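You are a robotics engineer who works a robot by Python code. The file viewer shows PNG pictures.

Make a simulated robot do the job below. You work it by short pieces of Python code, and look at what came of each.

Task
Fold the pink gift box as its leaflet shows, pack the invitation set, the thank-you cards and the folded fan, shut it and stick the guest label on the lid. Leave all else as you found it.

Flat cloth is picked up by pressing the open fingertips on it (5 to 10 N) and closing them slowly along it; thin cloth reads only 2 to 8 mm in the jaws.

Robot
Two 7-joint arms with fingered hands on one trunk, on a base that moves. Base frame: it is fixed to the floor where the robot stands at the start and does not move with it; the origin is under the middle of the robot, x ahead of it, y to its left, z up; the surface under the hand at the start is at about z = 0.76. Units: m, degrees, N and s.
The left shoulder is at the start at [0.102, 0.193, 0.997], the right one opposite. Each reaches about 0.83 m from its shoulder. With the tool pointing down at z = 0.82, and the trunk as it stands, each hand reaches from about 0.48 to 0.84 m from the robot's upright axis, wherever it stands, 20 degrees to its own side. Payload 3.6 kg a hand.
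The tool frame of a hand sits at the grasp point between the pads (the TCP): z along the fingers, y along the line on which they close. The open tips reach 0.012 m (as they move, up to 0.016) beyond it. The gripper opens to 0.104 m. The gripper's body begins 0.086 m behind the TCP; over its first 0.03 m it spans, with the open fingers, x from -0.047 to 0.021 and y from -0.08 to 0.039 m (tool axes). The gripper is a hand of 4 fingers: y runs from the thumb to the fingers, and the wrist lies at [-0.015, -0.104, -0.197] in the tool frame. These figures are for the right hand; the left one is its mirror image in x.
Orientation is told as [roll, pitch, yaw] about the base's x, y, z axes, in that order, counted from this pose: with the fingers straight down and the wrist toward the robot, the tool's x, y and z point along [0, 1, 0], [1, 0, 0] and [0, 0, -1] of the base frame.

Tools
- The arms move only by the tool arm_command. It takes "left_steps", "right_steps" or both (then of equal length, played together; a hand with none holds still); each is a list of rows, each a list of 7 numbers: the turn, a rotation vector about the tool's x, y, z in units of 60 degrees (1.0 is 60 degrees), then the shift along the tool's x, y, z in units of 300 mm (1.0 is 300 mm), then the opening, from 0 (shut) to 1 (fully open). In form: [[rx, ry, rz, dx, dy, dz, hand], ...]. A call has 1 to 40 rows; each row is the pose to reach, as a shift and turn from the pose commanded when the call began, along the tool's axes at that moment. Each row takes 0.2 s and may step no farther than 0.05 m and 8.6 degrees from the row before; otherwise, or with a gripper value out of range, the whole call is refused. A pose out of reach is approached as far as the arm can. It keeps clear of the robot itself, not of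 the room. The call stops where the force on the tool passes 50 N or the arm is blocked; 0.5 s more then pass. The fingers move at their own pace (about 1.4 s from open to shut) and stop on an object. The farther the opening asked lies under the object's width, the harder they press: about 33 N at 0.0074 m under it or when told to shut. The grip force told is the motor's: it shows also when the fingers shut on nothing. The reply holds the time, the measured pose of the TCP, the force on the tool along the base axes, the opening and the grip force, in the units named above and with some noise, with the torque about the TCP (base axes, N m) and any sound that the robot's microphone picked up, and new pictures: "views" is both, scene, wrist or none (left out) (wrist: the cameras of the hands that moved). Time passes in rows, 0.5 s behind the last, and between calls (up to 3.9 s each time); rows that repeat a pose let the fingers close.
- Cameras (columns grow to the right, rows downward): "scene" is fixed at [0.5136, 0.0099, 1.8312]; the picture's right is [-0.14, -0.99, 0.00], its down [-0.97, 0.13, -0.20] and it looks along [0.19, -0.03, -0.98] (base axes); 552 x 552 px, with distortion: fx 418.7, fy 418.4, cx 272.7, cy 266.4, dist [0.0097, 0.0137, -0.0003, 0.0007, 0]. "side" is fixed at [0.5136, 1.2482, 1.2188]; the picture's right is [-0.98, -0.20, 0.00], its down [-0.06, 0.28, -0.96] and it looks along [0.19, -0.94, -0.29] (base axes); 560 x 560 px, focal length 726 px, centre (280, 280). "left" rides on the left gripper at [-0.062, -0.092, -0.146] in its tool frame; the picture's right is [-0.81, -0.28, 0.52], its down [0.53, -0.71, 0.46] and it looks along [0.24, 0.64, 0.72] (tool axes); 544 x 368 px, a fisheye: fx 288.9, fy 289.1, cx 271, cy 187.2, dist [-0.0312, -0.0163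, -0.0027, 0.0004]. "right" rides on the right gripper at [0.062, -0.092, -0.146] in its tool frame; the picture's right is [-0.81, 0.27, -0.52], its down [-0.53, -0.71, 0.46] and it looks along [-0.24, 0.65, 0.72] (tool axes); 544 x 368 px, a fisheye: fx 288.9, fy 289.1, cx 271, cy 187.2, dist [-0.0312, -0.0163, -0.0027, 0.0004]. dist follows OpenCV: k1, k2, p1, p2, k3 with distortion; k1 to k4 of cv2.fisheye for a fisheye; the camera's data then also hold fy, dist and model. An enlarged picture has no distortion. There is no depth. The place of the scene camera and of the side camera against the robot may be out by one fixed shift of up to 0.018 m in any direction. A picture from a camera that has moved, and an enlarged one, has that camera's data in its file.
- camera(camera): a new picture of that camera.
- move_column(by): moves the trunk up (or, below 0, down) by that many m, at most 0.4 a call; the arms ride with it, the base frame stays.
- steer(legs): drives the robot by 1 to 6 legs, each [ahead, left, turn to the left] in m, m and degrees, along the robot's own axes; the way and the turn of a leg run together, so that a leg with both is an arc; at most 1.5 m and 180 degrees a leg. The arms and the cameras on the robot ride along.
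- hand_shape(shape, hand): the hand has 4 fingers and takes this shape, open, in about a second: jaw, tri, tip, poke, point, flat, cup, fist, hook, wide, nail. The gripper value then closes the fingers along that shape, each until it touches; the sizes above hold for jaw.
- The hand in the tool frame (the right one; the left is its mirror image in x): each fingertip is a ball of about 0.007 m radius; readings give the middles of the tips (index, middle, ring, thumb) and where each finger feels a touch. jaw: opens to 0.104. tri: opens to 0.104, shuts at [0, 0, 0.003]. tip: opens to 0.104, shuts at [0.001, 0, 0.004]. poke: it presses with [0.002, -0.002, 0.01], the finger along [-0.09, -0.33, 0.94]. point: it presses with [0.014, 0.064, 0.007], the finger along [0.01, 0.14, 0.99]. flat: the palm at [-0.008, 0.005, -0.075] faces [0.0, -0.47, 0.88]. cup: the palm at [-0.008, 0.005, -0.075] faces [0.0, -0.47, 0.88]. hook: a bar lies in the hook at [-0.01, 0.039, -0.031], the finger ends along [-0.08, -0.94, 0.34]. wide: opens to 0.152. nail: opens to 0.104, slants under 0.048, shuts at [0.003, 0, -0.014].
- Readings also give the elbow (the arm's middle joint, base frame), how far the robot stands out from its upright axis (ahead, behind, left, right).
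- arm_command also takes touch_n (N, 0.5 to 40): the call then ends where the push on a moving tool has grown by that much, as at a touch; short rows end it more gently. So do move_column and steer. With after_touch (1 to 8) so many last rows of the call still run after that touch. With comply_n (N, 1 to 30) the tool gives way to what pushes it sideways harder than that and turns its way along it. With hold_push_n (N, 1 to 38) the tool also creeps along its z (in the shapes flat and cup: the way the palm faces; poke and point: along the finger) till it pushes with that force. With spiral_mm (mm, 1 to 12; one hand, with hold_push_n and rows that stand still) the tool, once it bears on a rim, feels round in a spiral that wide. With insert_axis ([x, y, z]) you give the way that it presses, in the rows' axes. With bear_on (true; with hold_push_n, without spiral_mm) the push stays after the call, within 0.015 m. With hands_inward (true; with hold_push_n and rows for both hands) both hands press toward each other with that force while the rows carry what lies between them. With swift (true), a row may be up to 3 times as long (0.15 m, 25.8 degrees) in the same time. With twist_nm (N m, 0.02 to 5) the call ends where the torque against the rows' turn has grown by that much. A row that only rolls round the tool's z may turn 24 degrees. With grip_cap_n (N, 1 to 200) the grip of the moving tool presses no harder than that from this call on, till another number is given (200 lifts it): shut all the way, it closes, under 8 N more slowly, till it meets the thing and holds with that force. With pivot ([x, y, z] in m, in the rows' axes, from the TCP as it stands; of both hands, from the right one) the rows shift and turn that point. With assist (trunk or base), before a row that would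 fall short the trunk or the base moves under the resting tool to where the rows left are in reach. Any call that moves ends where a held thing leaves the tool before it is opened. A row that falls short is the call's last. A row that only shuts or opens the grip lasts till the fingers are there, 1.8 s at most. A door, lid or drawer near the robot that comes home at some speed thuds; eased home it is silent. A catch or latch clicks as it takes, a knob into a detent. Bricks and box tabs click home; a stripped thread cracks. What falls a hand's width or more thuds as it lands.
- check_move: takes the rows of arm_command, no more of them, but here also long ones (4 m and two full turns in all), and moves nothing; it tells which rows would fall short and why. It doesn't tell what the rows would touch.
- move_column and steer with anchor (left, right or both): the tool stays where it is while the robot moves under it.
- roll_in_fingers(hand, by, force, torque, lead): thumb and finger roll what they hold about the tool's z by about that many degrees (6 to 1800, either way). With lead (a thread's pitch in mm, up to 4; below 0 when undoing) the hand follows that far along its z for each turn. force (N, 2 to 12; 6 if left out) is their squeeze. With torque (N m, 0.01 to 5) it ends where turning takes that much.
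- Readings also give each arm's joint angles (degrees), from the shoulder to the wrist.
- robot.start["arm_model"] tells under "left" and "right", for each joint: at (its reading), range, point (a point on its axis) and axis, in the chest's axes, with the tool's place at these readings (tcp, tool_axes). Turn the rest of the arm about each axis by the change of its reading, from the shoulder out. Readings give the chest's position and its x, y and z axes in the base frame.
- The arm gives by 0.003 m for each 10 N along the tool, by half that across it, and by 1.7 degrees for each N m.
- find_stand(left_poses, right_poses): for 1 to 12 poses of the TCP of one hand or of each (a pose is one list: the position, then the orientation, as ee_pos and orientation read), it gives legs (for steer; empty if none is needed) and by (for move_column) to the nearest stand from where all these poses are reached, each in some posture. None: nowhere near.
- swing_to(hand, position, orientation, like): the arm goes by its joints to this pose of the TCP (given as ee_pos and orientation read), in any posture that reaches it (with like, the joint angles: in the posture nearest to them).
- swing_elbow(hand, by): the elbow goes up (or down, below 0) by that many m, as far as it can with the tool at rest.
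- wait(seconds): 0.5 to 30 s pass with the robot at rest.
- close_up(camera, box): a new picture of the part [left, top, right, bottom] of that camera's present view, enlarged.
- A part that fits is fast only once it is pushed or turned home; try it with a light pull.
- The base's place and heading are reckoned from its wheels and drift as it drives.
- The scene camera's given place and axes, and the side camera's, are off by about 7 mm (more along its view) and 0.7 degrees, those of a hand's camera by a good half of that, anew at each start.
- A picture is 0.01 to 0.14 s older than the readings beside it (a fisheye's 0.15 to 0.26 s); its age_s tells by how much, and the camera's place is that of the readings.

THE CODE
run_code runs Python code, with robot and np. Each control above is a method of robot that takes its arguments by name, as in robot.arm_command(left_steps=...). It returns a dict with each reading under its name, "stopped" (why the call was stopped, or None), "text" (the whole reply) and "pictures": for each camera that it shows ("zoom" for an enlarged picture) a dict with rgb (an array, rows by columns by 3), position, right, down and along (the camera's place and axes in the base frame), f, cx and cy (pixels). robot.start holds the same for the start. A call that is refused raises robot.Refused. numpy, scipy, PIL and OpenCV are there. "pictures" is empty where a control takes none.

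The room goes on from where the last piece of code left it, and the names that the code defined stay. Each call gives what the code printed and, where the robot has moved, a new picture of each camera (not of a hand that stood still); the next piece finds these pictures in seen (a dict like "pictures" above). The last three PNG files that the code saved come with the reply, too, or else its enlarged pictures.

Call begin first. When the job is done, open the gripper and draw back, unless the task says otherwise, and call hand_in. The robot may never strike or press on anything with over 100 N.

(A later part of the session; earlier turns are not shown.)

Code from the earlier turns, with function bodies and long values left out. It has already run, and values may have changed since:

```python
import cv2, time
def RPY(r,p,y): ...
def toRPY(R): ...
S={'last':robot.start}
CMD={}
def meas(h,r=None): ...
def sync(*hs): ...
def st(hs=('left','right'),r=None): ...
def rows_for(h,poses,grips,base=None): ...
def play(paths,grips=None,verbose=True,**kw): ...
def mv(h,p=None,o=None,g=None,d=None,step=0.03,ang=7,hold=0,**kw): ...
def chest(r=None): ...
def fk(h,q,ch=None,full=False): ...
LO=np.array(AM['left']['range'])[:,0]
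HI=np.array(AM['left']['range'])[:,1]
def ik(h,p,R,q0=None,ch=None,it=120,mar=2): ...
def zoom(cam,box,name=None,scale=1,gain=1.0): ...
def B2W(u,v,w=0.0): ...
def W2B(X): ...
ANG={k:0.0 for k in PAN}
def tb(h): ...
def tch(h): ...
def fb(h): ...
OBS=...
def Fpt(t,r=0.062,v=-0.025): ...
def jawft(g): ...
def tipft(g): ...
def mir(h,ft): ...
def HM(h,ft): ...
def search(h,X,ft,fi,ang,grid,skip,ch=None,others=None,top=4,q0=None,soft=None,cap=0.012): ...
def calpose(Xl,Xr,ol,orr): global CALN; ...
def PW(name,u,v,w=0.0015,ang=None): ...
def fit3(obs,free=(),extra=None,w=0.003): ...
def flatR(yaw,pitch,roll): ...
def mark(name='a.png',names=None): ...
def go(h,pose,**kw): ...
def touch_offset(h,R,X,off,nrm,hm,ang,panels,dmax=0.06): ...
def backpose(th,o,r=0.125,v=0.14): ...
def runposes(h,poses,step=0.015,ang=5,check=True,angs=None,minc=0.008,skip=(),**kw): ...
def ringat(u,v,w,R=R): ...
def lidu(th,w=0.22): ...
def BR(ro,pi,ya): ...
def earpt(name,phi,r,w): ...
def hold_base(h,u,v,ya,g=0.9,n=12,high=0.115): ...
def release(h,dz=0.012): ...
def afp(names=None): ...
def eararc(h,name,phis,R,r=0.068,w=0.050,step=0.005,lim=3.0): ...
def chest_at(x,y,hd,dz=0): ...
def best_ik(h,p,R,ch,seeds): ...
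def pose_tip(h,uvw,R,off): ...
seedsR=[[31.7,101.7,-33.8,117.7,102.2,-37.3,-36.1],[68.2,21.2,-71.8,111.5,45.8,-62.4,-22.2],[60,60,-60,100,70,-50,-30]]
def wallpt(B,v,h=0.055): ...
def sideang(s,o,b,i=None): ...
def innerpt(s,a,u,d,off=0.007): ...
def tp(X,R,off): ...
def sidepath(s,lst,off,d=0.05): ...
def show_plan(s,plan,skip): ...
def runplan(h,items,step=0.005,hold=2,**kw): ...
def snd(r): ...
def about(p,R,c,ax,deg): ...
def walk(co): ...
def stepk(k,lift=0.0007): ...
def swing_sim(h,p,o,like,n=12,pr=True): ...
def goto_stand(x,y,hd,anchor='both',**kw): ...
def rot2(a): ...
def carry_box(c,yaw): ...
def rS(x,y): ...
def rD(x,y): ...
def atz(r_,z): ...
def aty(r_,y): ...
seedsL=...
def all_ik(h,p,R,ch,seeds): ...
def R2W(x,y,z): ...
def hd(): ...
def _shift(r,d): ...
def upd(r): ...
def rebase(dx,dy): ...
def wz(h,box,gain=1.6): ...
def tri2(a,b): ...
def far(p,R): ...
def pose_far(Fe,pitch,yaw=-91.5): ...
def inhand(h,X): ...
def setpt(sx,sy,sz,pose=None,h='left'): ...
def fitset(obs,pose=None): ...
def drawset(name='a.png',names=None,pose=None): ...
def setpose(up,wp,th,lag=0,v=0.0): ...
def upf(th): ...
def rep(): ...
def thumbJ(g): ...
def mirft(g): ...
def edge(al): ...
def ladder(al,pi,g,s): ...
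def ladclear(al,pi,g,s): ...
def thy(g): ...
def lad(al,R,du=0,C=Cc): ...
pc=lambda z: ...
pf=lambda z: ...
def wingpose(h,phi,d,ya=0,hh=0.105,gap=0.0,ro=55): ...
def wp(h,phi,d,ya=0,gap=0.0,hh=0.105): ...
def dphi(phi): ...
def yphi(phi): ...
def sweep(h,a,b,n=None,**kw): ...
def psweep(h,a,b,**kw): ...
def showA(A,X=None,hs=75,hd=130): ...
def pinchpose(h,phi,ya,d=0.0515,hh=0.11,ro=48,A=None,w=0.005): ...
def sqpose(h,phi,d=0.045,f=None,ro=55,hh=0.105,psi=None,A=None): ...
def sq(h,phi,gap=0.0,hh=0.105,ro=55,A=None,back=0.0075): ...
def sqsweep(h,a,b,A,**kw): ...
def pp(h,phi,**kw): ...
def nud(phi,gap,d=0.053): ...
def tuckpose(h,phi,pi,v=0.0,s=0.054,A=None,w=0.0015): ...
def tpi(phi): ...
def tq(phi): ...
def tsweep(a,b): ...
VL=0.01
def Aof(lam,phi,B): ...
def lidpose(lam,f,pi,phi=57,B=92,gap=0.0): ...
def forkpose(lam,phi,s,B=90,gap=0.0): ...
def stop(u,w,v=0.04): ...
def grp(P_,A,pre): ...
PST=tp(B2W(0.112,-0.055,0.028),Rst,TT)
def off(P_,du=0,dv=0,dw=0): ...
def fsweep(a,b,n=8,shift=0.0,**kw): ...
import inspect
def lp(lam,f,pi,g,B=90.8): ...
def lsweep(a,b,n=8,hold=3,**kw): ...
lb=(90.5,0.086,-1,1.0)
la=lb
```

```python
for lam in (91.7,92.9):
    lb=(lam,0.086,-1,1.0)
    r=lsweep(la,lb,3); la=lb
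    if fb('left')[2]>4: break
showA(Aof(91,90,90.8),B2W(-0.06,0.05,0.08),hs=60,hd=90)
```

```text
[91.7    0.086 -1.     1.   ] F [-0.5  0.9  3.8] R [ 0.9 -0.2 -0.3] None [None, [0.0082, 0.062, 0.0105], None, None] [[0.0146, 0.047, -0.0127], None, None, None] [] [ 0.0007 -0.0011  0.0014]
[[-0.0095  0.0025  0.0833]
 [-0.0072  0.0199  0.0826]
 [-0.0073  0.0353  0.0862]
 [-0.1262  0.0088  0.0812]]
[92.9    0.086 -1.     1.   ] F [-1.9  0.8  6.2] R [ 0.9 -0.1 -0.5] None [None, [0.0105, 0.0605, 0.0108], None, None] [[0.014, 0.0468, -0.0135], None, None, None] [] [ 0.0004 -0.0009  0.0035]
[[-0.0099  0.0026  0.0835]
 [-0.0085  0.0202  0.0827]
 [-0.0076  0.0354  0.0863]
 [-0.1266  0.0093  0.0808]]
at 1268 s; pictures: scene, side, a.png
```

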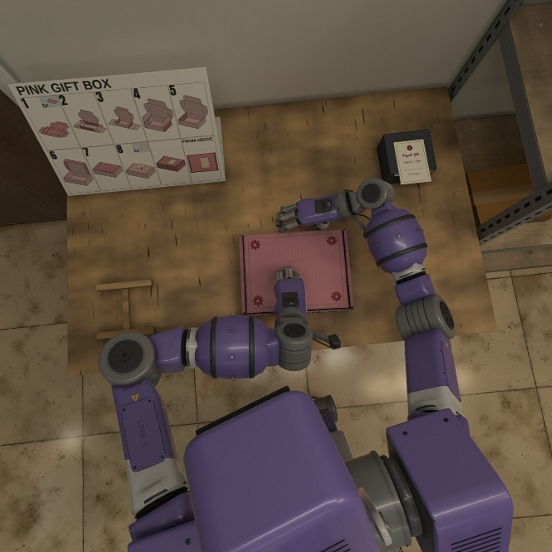

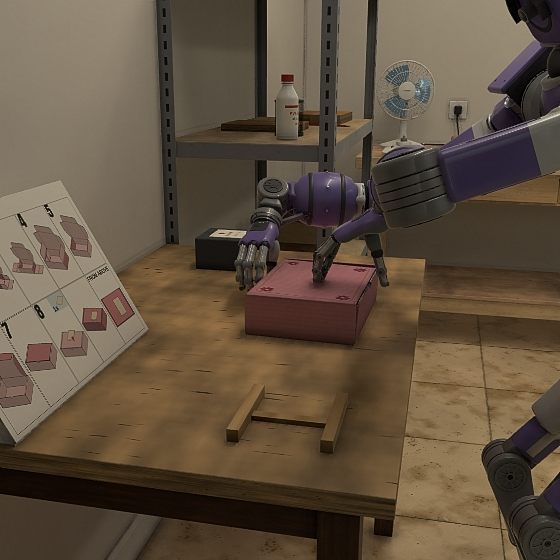

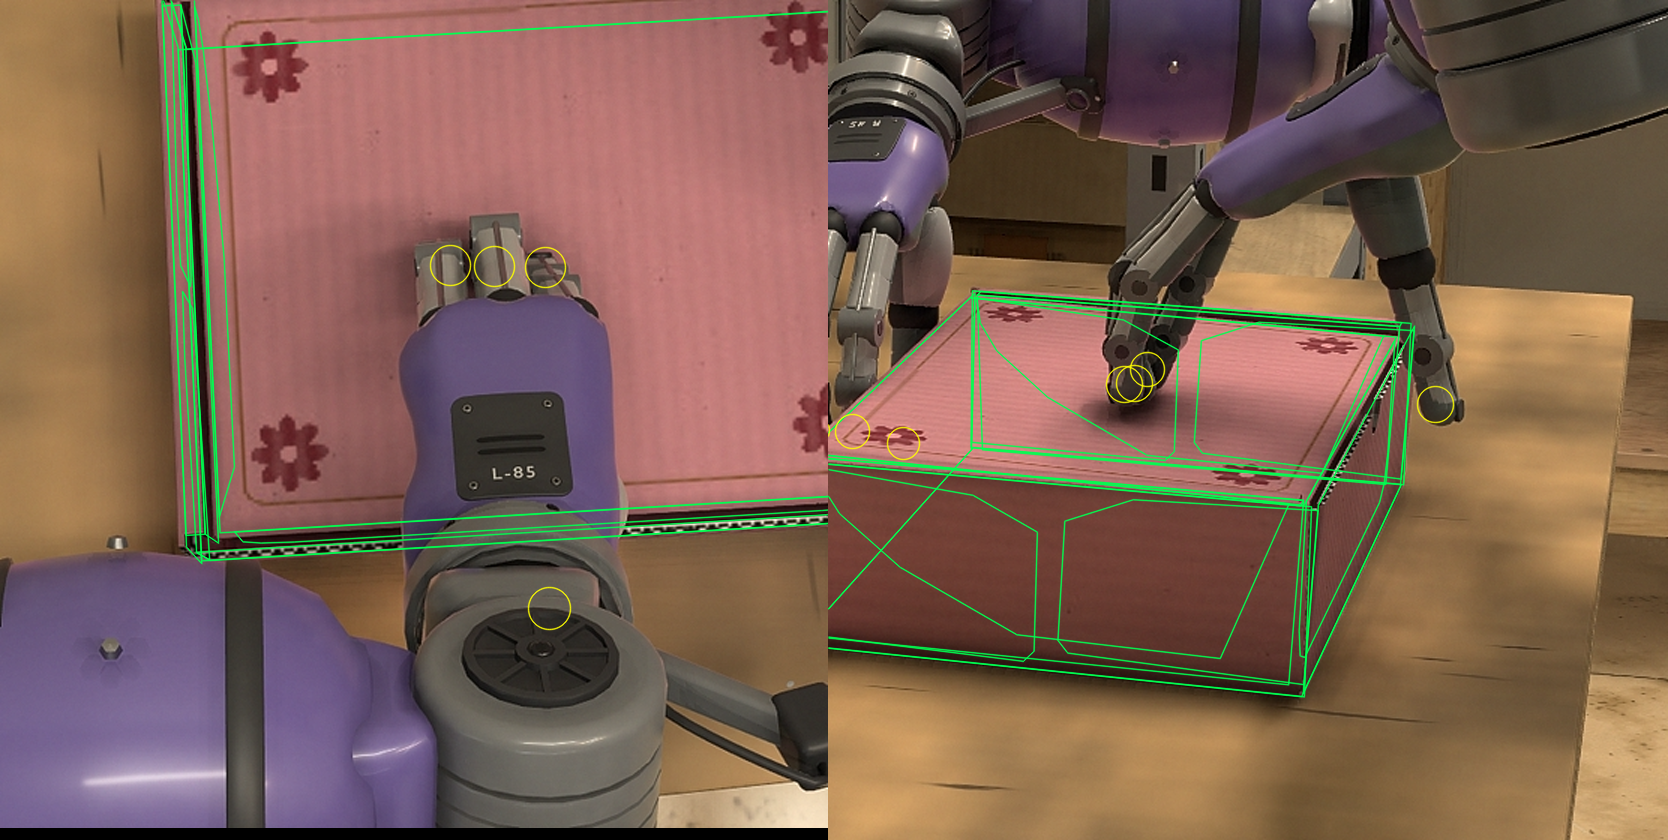

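```python
lb=(88,0.086,-1,1.0)
r=lsweep(la,lb,6); la=lb
lb=(84,0.086,-1,1.0)
r=lsweep(la,lb,4,hold=6); la=lb
showA(Aof(90.5,90,90.8),B2W(-0.06,0.05,0.08),hs=60,hd=90)
```

```text
[88.     0.086 -1.     1.   ] F [ 0.3 -0.1 -0.2] R [0.8 0.1 0. ] None None [[0.0146, 0.0469, -0.0118], None, None, None] [] [ 0.001  -0.0024  0.0003]
[[-0.0086  0.0011  0.0886]
 [-0.0068  0.0186  0.0877]
 [-0.0063  0.0339  0.0914]
 [-0.1253  0.0078  0.0872]]
[84.     0.086 -1.     1.   ] F [-0.1 -0.   0. ] R [0.3 0.2 0.2] None None None [] [-0.0015  0.0024 -0.0001]
[[-0.0101  0.0059  0.0953]
 [-0.0083  0.0234  0.0944]
 [-0.0078  0.0387  0.0981]
 [-0.1268  0.0126  0.0939]]
at 1273 s; pictures: scene, left, side, a.png
```

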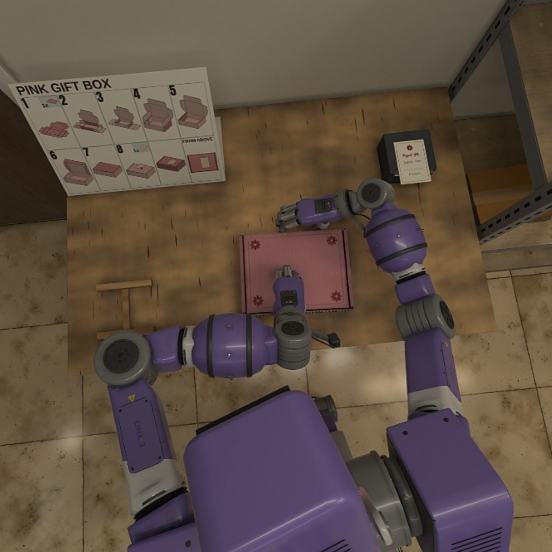

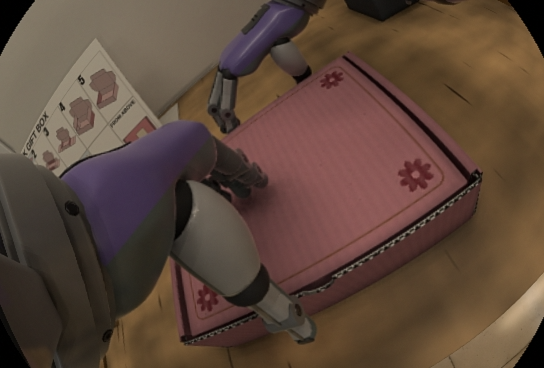

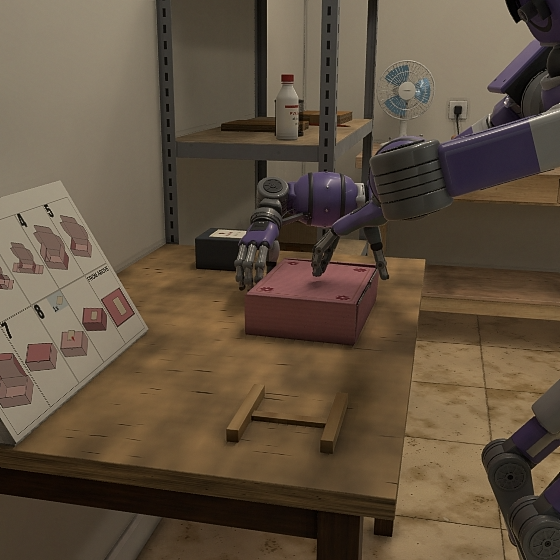

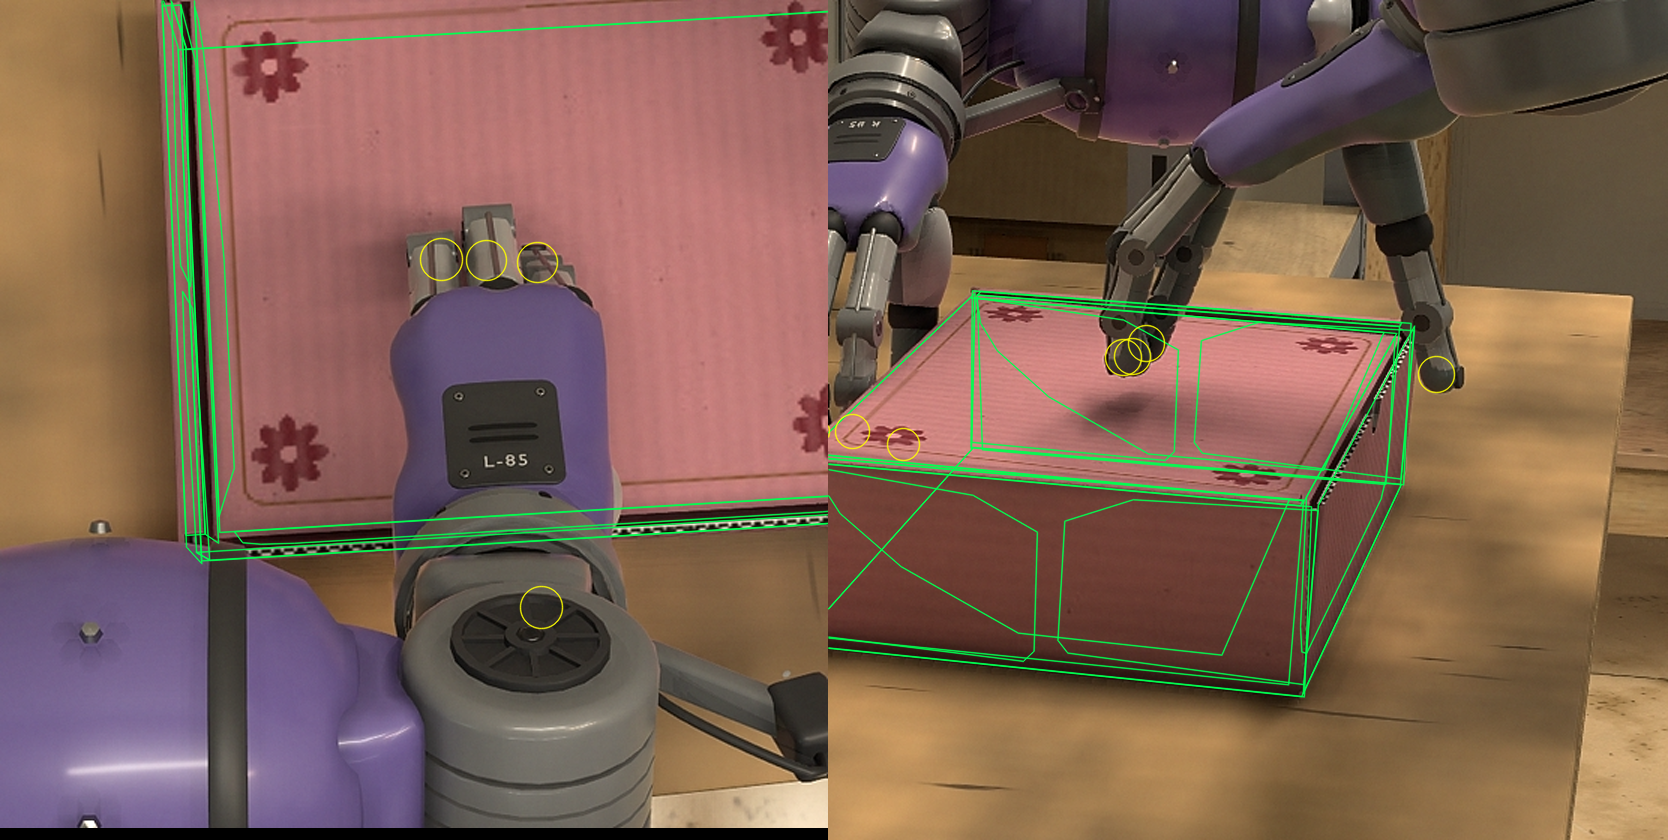

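```python
ANG.update(Aof(90.5,90.5,90.8))
sync('left'); sync('right')
p,R=CMD['left']
runposes('left',[off((p,R),0,0,0.05),off((p,R),0,0.12,0.09),off((p,R),-0.02,0.30,0.10)],minc=0.004)
runposes('right',[off(PST,0.01),off(PST,0.015,0,0.05),off(PST,0.02,-0.06,0.11)],check=False)
st(('left','right'))
```

```text
left min clearance (0.0248, 'middle2', 'lid', 0, 26)
left p [0.6409 0.2557 0.9563] o [0.0, -1.0, -3.9] F [-0.7, -0.3, -0.1] M [0.04, 0.0, -0.01] w 0.1029 gf 0.0 q [112.0, 68.5, -83.8, 127.5, 59.5, -65.4, 50.8]
right p [ 0.8146 -0.1422  0.9158] o [6.2, -20.3, 83.4] F [0.7, -0.1, -0.2] M [-0.03, 0.0, 0.0] w 0.0725 gf 0.1 q [79.1, 34.3, -20.1, 59.3, 95.0, -90.9, -66.6]
   >> right joints allow a turn about the tool's z of: [220.0, -30.0]
at 1281 s; pictures: scene, right, left, side
```

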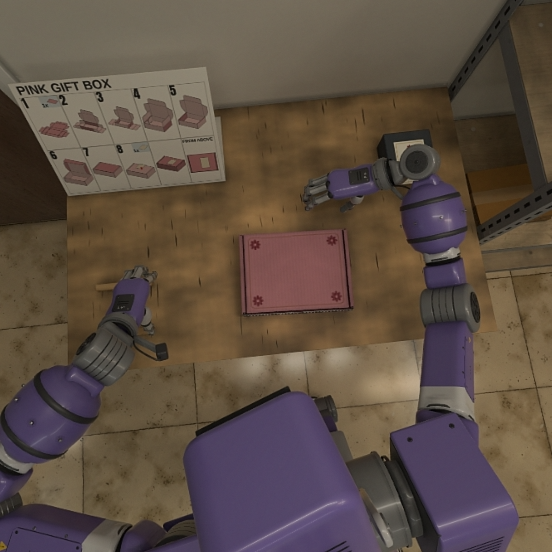

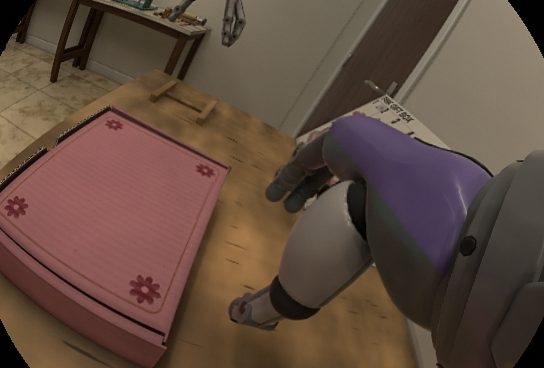

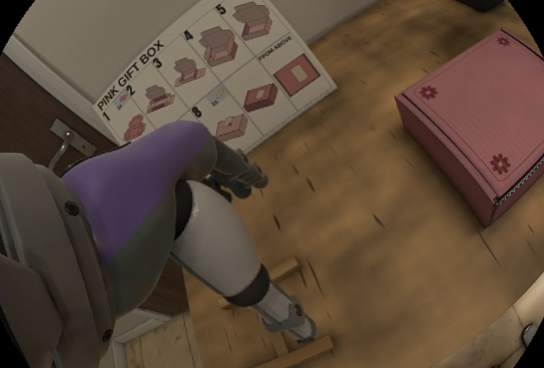

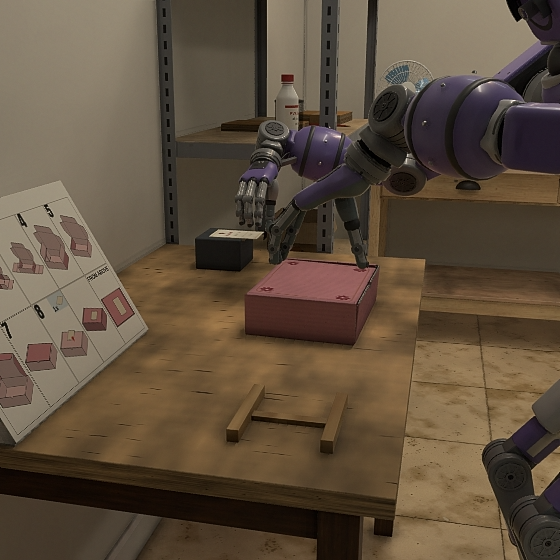

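```python
p1=zoom('scene',[120,130,222,190],'a.png',scale=2.5,gain=1.3)
p2=zoom('scene',[228,208,368,330],'b.png',scale=2,gain=1.3)
p3=zoom('left',[205,35,335,150],'c.png',scale=2,gain=1.4)
```

```text
at 1281 s; pictures: a.png, b.png, c.png
```

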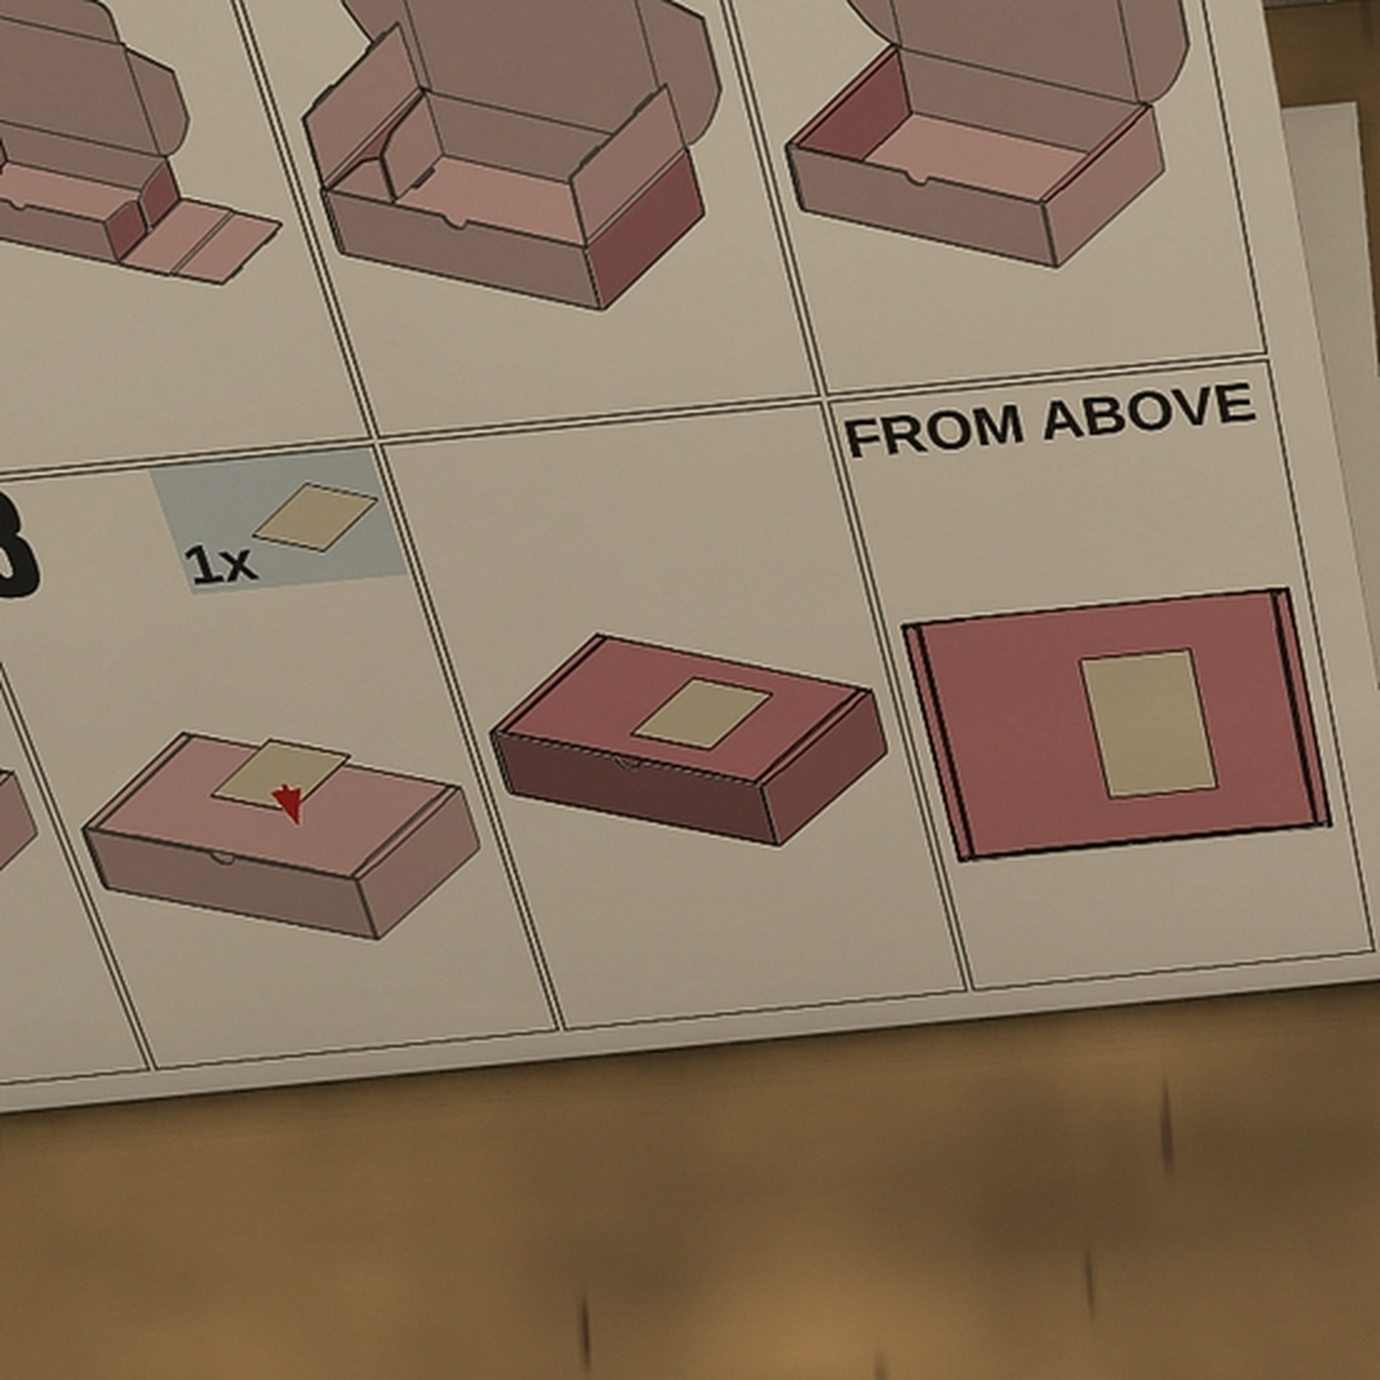

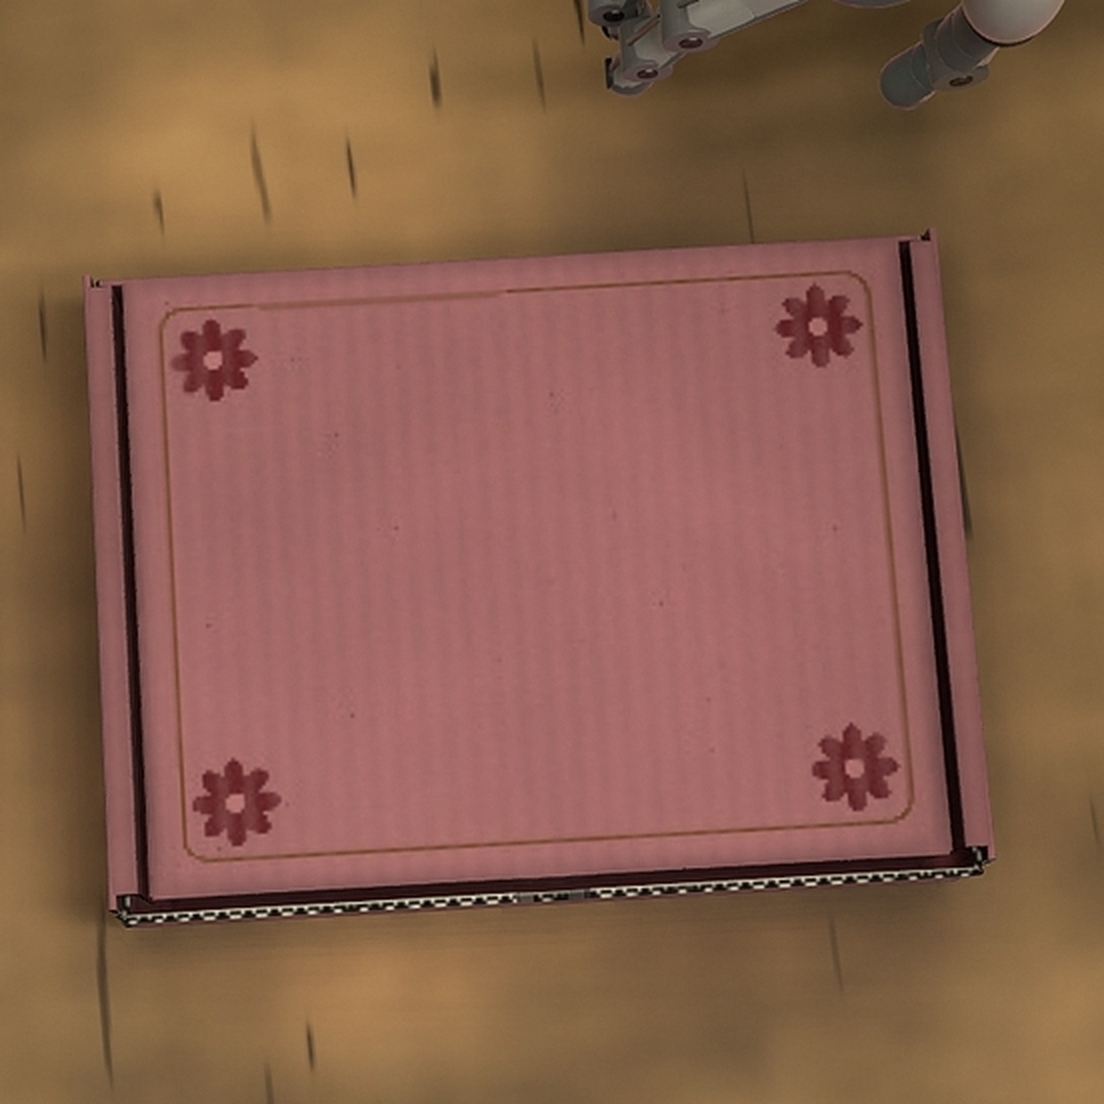

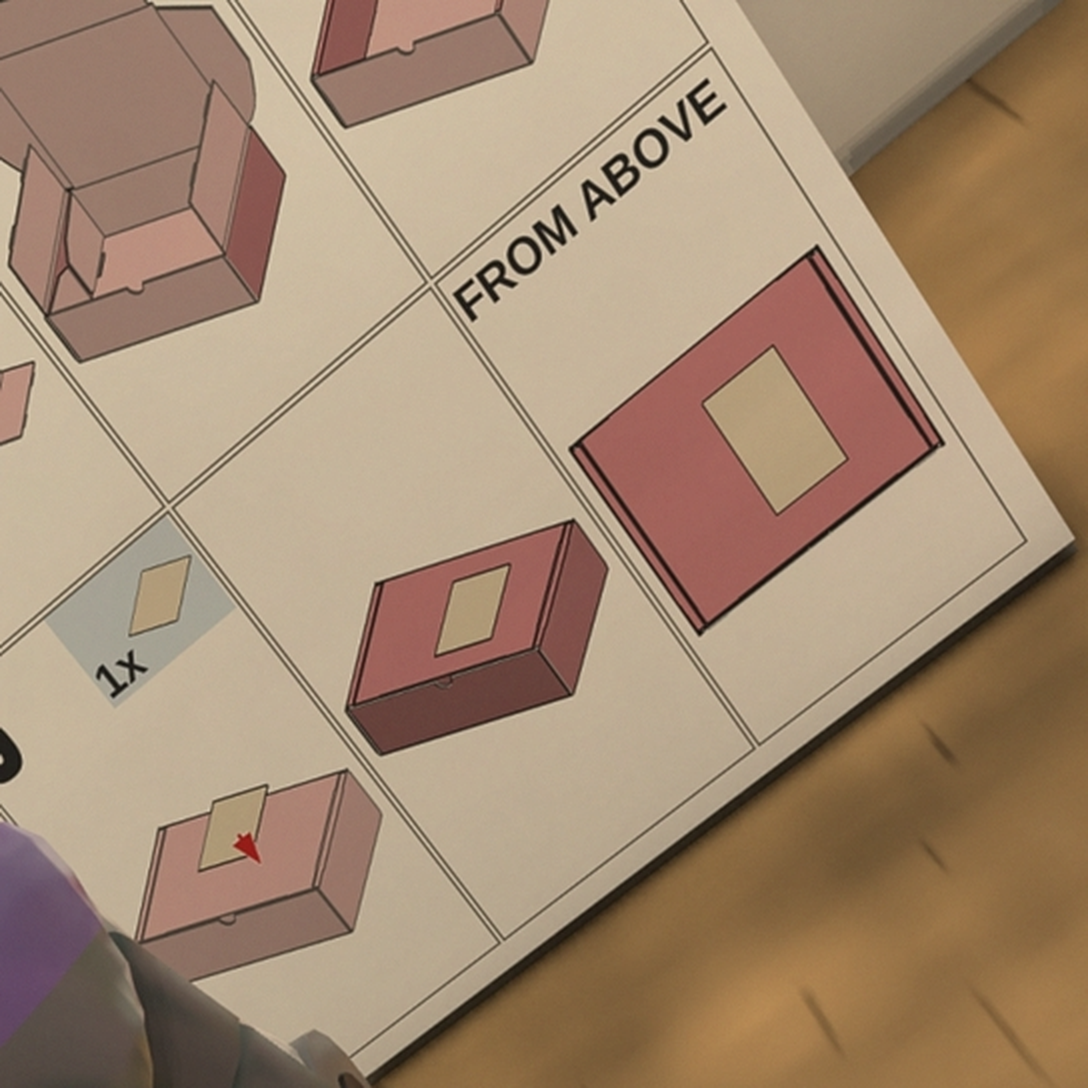

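```python
for src,lab in [([(903,626),(1288,588),(1331,826),(961,861)],[(1080,660),(1190,649),(1217,787),(1111,799)]),([(570,449),(818,246),(943,444),(700,635)],[(702,403),(774,344),(848,460),(778,516)])]:
    Hh=cv2.getPerspectiveTransform(np.float32(src),np.float32([(0.097,0.133),(0.097,-0.133),(-0.097,-0.133),(-0.097,0.133)]))
    q=cv2.perspectiveTransform(np.float32([lab]),Hh)[0]; print(q.round(4),q.mean(0).round(4))
print(OBS.keys() if hasattr(OBS,'keys') else OBS)
```

```text
[[ 0.0569  0.0179]
 [ 0.0571 -0.0587]
 [-0.0557 -0.0584]
 [-0.0573  0.0174]] [ 0.0003 -0.0205]
[[ 0.0574  0.0184]
 [ 0.0578 -0.0591]
 [-0.0572 -0.0581]
 [-0.0575  0.0182]] [ 0.0001 -0.0201]
dict_keys(['table', 'disp', 'post', 'shelf', 'bat1', 'bat2'])
at 1281 s; pictures: none, as the robot has not moved
```

```python
print(OBS); print(chest(), S['last']['trunk travel left (down, up)'], LO, HI)
P1=(np.array([0.883,-0.388,0.8355]),RPY(0,-62,-1)); P1b=(np.array([0.80,-0.388,0.85]),RPY(0,-62,-1))
P2=(B2W(-0.047,-0.02,0.10),BR(0,-65,0)); P2b=(B2W(-0.12,-0.02,0.11),BR(0,-65,0))
PLs=[(B2W(0.04,-0.02,0.085),BR(0,0,ya)) for ya in (-60,-90)]
for (x,y,hd,dz) in [(0.10,-0.12,0,0),(0.10,-0.12,0,-0.08),(0.10,-0.05,-10,0),(0.10,-0.05,-10,-0.08),(0.08,-0.1,5,-0.08),(0.12,-0.05,0,-0.08)]:
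    ch=chest_at(x,y,hd,dz); print((x,y,hd,dz))
    for nm,h,P in [('g','right',P1),('gb','right',P1b),('p','right',P2),('pb','right',P2b),('l60','left',PLs[0]),('l90','left',PLs[1])]:
        b=best_ik(h,P[0],P[1],ch,seedsR if h=='right' else seedsL)
        print('   ',nm,None if b is None else (round(b[0]),b[1].round(0)))
```

```text
{'table': ([0.497, -0.53, 0.7], [1.2, 0.527, 0.7592]), 'disp': ([0.872, -0.455, 0.7592], [1.01, -0.325, 0.837]), 'post': ([0.705, -0.66, 0], [0.765, -0.575, 1.8]), 'shelf': ([0.72, -1.2, 0], [1.2, -0.59, 1.8]), 'bat1': ([0.59, 0.28, 0.7592], [0.62, 0.47, 0.778]), 'bat2': ([0.705, 0.275, 0.7592], [0.735, 0.46, 0.778])}
(array([ 0.2506, -0.0178,  1.1689]), array([[ 0.8627, -0.1767,  0.4739],
       [ 0.1549,  0.9843,  0.0851],
       [-0.4815,  0.    ,  0.8764]])) [-0.39, 0.146] [ -66.  -23. -147.    2. -164. -115. -172.] [170. 147. 147. 144. 164. 115. 172.]
(0.1, -0.12, 0, 0)
    g (31, array([ 72.,  17., -33.,  33.,  43.,  29.,  -7.]))
    gb (37, array([46., 14., -4., 73., 20.,  9., -5.]))
    p (24, array([ 37.,   1., -51.,  90., -94., -55.,  93.]))
    pb (33, array([ 43.,  10., -73., 101., -84., -77.,  87.]))
    l60 (48, array([100.,  25., -78.,  64.,  92., -53., -33.]))
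    l90 (30, array([100.,   9., -63.,  32.,  96., -78., -80.]))
(0.1, -0.12, 0, -0.08)
    g (37, array([64., 14., -9., 59., 25.,  6., -8.]))
    gb (38, array([47., 15., -2., 88., -6., -7., 22.]))
    p (28, array([ 46.,   5., -58., 104., -77., -63.,  76.]))
    pb (30, array([ 48.,  10., -72., 114., -77., -79.,  72.]))
    l60 (50, array([116.,  27., -92.,  69., 106., -52., -29.]))
    l90 (34, array([108.,  14., -68.,  41., 104., -81., -71.]))
(0.1, -0.05, -10, 0)
    g None
    gb (48, array([ 64.,  25., -39.,  56.,  54.,  22., -14.]))
    p (16, array([  27.,   -7.,  -36.,   92., -112.,  -30.,  101.]))
    pb (36, array([ 37.,  13., -66., 105., -87., -60.,  89.]))
    l60 (56, array([101.,  33., -82.,  73.,  88., -48., -19.]))
    l90 (45, array([ 98.,  22., -68.,  49., 100., -70., -66.]))
(0.1, -0.05, -10, -0.08)
    g (28, array([ 87.,  17., -57.,  30.,  56.,  25.,   1.]))
    gb (43, array([ 59.,  20., -17.,  73.,  35.,   1., -10.]))
    p (25, array([ 38.,   2., -49., 106., -77., -45.,  73.]))
    pb (25, array([ 45.,  14., -69., 119., -73., -67.,  73.]))
    l60 (58, array([112.,  35., -86.,  77.,  94., -53., -15.]))
    l90 (39, array([105.,  24., -68.,  55., 102., -76., -59.]))
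(0.08, -0.1, 5, -0.08)
    g (46, array([ 65.,  23., -11.,  55.,  34.,   9.,  -9.]))
    gb (44, array([46., 21.,  2., 85., -5., -5., 25.]))
    p (37, array([ 50.,  15., -58., 107., -71., -70.,  78.]))
    pb (26, array([ 54.,  19., -73., 118., -71., -86.,  75.]))
    l60 (35, array([115.,  12., -89.,  50., 108., -56., -37.]))
    l90 None
(0.12, -0.05, 0, -0.08)
    g (52, array([ 64.,  29., -21.,  60.,  49.,  11., -13.]))
    gb (49, array([43., 26., -0., 88., 23., -3.,  2.]))
    p (28, array([ 51.,  23., -65., 116., -69., -73.,  80.]))
    pb (17, array([  9.,  -3., -37., 127., -94., -33.,  69.]))
    l60 (44, array([111.,  21., -85.,  72.,  92., -55., -16.]))
    l90 (34, array([116.,  11., -94.,  47., 125., -67., -66.]))
at 1281 s; pictures: none, as the robot has not moved
```

```python
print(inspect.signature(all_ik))
def fam(h,P,ch,q0,n=7):
    out=[]
    for q3 in np.linspace(-100,10,n) :
        s=np.array(q0,float); s[2]=q3; s[0]=q0[0]
        q,e=ik(h,P[0],P[1],s,ch,it=80,mar=3)
        if e<1e-3: out.append((q.round(0),fk(h,q,ch,True)[2][3].round(2)))
    return out
for st_ in [(0.11,-0.05,-5,-0.08),(0.11,-0.05,-5,-0.15),(0.11,-0.0,-5,-0.08)]:
    ch=chest_at(*st_); print(st_)
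    for nm,P,q0 in [('g',P1,[70,25,-30,55,55,20,-10]),('p',P2,[50,20,-60,110,105,60,-100])]:
        for o in fam('right',P,ch,q0,5): print('  ',nm,*o)
```

```text
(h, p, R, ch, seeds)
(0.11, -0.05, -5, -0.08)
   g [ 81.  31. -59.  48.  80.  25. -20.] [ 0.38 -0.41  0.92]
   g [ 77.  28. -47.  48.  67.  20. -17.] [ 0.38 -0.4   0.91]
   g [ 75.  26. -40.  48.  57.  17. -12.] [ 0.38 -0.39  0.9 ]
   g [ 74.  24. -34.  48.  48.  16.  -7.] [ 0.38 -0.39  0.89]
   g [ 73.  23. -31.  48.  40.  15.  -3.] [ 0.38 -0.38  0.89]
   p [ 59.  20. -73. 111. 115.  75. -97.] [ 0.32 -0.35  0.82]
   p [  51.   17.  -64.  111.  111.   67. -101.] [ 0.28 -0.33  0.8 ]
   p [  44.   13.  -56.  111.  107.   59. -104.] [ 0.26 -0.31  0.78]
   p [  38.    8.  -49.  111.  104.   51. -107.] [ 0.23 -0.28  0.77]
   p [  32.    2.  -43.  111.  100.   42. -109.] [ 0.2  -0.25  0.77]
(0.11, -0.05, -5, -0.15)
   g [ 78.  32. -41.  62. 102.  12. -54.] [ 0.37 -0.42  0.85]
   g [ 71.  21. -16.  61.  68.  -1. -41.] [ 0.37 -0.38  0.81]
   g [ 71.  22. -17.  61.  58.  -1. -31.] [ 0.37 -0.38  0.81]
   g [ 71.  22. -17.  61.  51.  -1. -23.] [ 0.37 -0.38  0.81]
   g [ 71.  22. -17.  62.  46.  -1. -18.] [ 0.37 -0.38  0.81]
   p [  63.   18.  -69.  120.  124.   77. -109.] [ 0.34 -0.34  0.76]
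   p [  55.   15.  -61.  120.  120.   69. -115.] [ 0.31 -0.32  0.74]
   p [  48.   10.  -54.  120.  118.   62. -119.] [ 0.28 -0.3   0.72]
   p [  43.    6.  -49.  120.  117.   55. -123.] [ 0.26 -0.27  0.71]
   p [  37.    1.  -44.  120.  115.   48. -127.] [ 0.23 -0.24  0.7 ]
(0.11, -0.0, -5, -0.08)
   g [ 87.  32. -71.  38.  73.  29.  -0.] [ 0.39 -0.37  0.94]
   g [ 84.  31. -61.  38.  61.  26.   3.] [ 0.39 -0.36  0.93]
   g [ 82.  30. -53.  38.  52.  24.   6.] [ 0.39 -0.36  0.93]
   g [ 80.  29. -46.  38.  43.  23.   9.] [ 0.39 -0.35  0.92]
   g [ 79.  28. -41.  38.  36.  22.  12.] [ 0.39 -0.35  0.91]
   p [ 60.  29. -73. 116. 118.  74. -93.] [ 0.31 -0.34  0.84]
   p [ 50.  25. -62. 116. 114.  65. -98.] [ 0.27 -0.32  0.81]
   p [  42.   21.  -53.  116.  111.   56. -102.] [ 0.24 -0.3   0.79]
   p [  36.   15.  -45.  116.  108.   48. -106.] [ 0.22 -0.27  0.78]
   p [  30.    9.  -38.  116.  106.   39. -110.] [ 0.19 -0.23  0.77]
at 1281 s; pictures: none, as the robot has not moved
```

```python
OBS['disp']=([0.895,-0.458,0.7592],[1.012,-0.325,0.837])
mv('right',CMD['right'][0]+[0,0,0.06],toRPY(CMD['right'][1]))
r=goto_stand(0.115,-0.04,6,anchor=None)
st(('right','left'))
PV=(np.array([0.74,-0.36,0.96]),RPY(0,-55,-1))
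for o in fam('right',PV,chest(),[50,35,-20,80,60,30,-30],5): print(*o)
```

```text
right p [ 0.8149 -0.1452  0.9742] o [6.2, -20.2, 83.4] F [-0.6, 0.0, 0.3] M [-0.01, 0.0, 0.03] w 0.0725 gf 0.1 q [83.9, 35.6, -19.3, 62.8, 95.8, -94.7, -59.5]
   >> right joints allow a turn about the tool's z of: [220.0, -30.0]
None [np.float64(0.1167), np.float64(-0.0417), 5.9] []
right p [ 0.7234 -0.2071  0.9752] o [6.5, -20.1, 79.2] F [0.3, -0.5, 0.8] M [-0.03, 0.04, -0.03] w 0.0725 gf 0.1 q [83.9, 35.5, -19.3, 62.6, 95.8, -94.7, -59.6]
left p [0.5828 0.2039 0.9571] o [0.0, -0.9, -8.3] F [-0.9, -0.3, -0.8] M [-0.01, -0.02, 0.01] w 0.1029 gf 0.0 q [112.0, 68.5, -83.8, 127.4, 59.7, -65.4, 50.7]
[ 60.  79. -58. 112. 136.  46. -59.] [ 0.3  -0.52  1.1 ]
[ 37.  72. -29. 112. 138.  39. -69.] [ 0.28 -0.51  1.06]
[ 27.  62. -12. 112. 143.  32. -85.] [ 0.26 -0.5   1.01]
[ 50. -11.  46. 112.  44. -52. -56.] [ 0.33 -0.18  0.88]
[ 40.   1.  34. 112.  43. -41. -41.] [ 0.29 -0.24  0.86]
at 1283 s; pictures: scene, right, left, side
```

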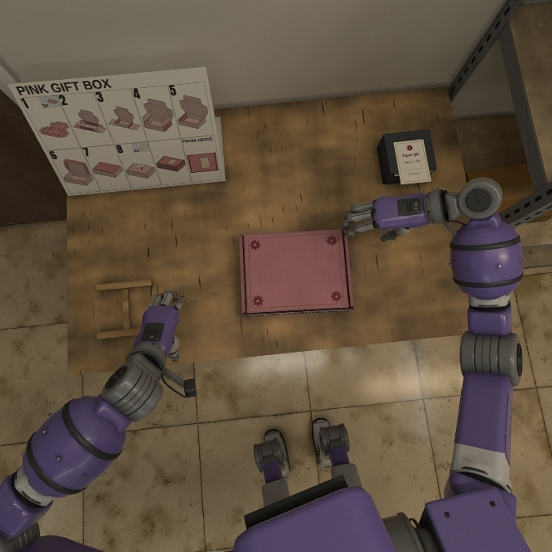

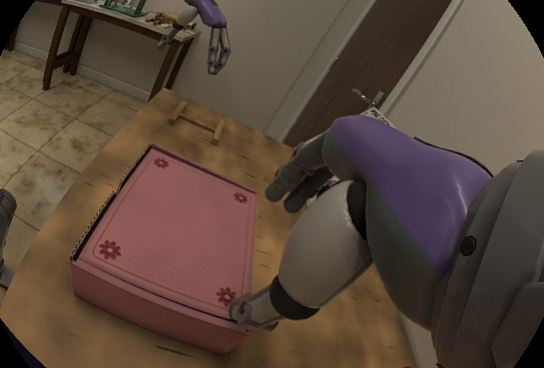

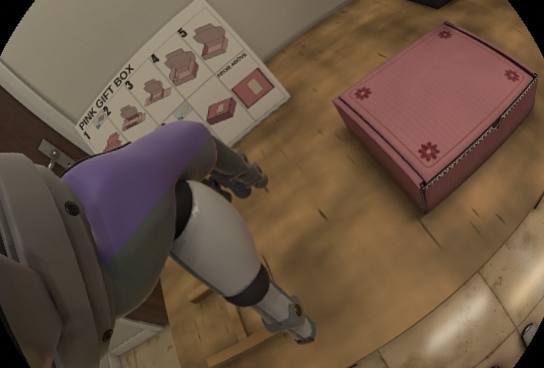

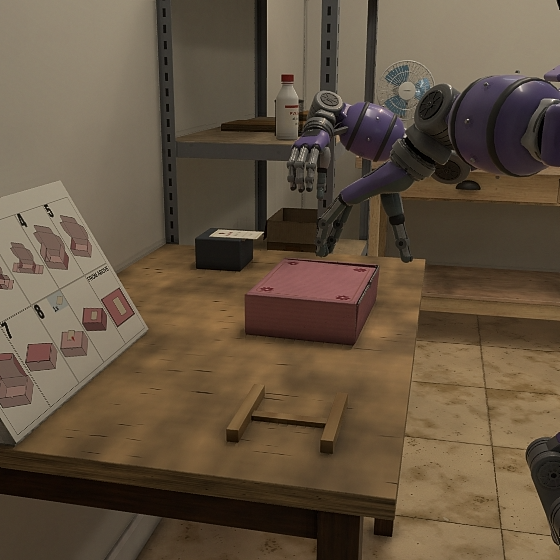

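```python
ZS=zoom('scene',[362,112,454,204],'a.png',scale=2,gain=1.3)
ZD=zoom('side',[185,200,279,294],'b.png',scale=2,gain=1.6)
```

```text
at 1283 s; pictures: a.png, b.png
```

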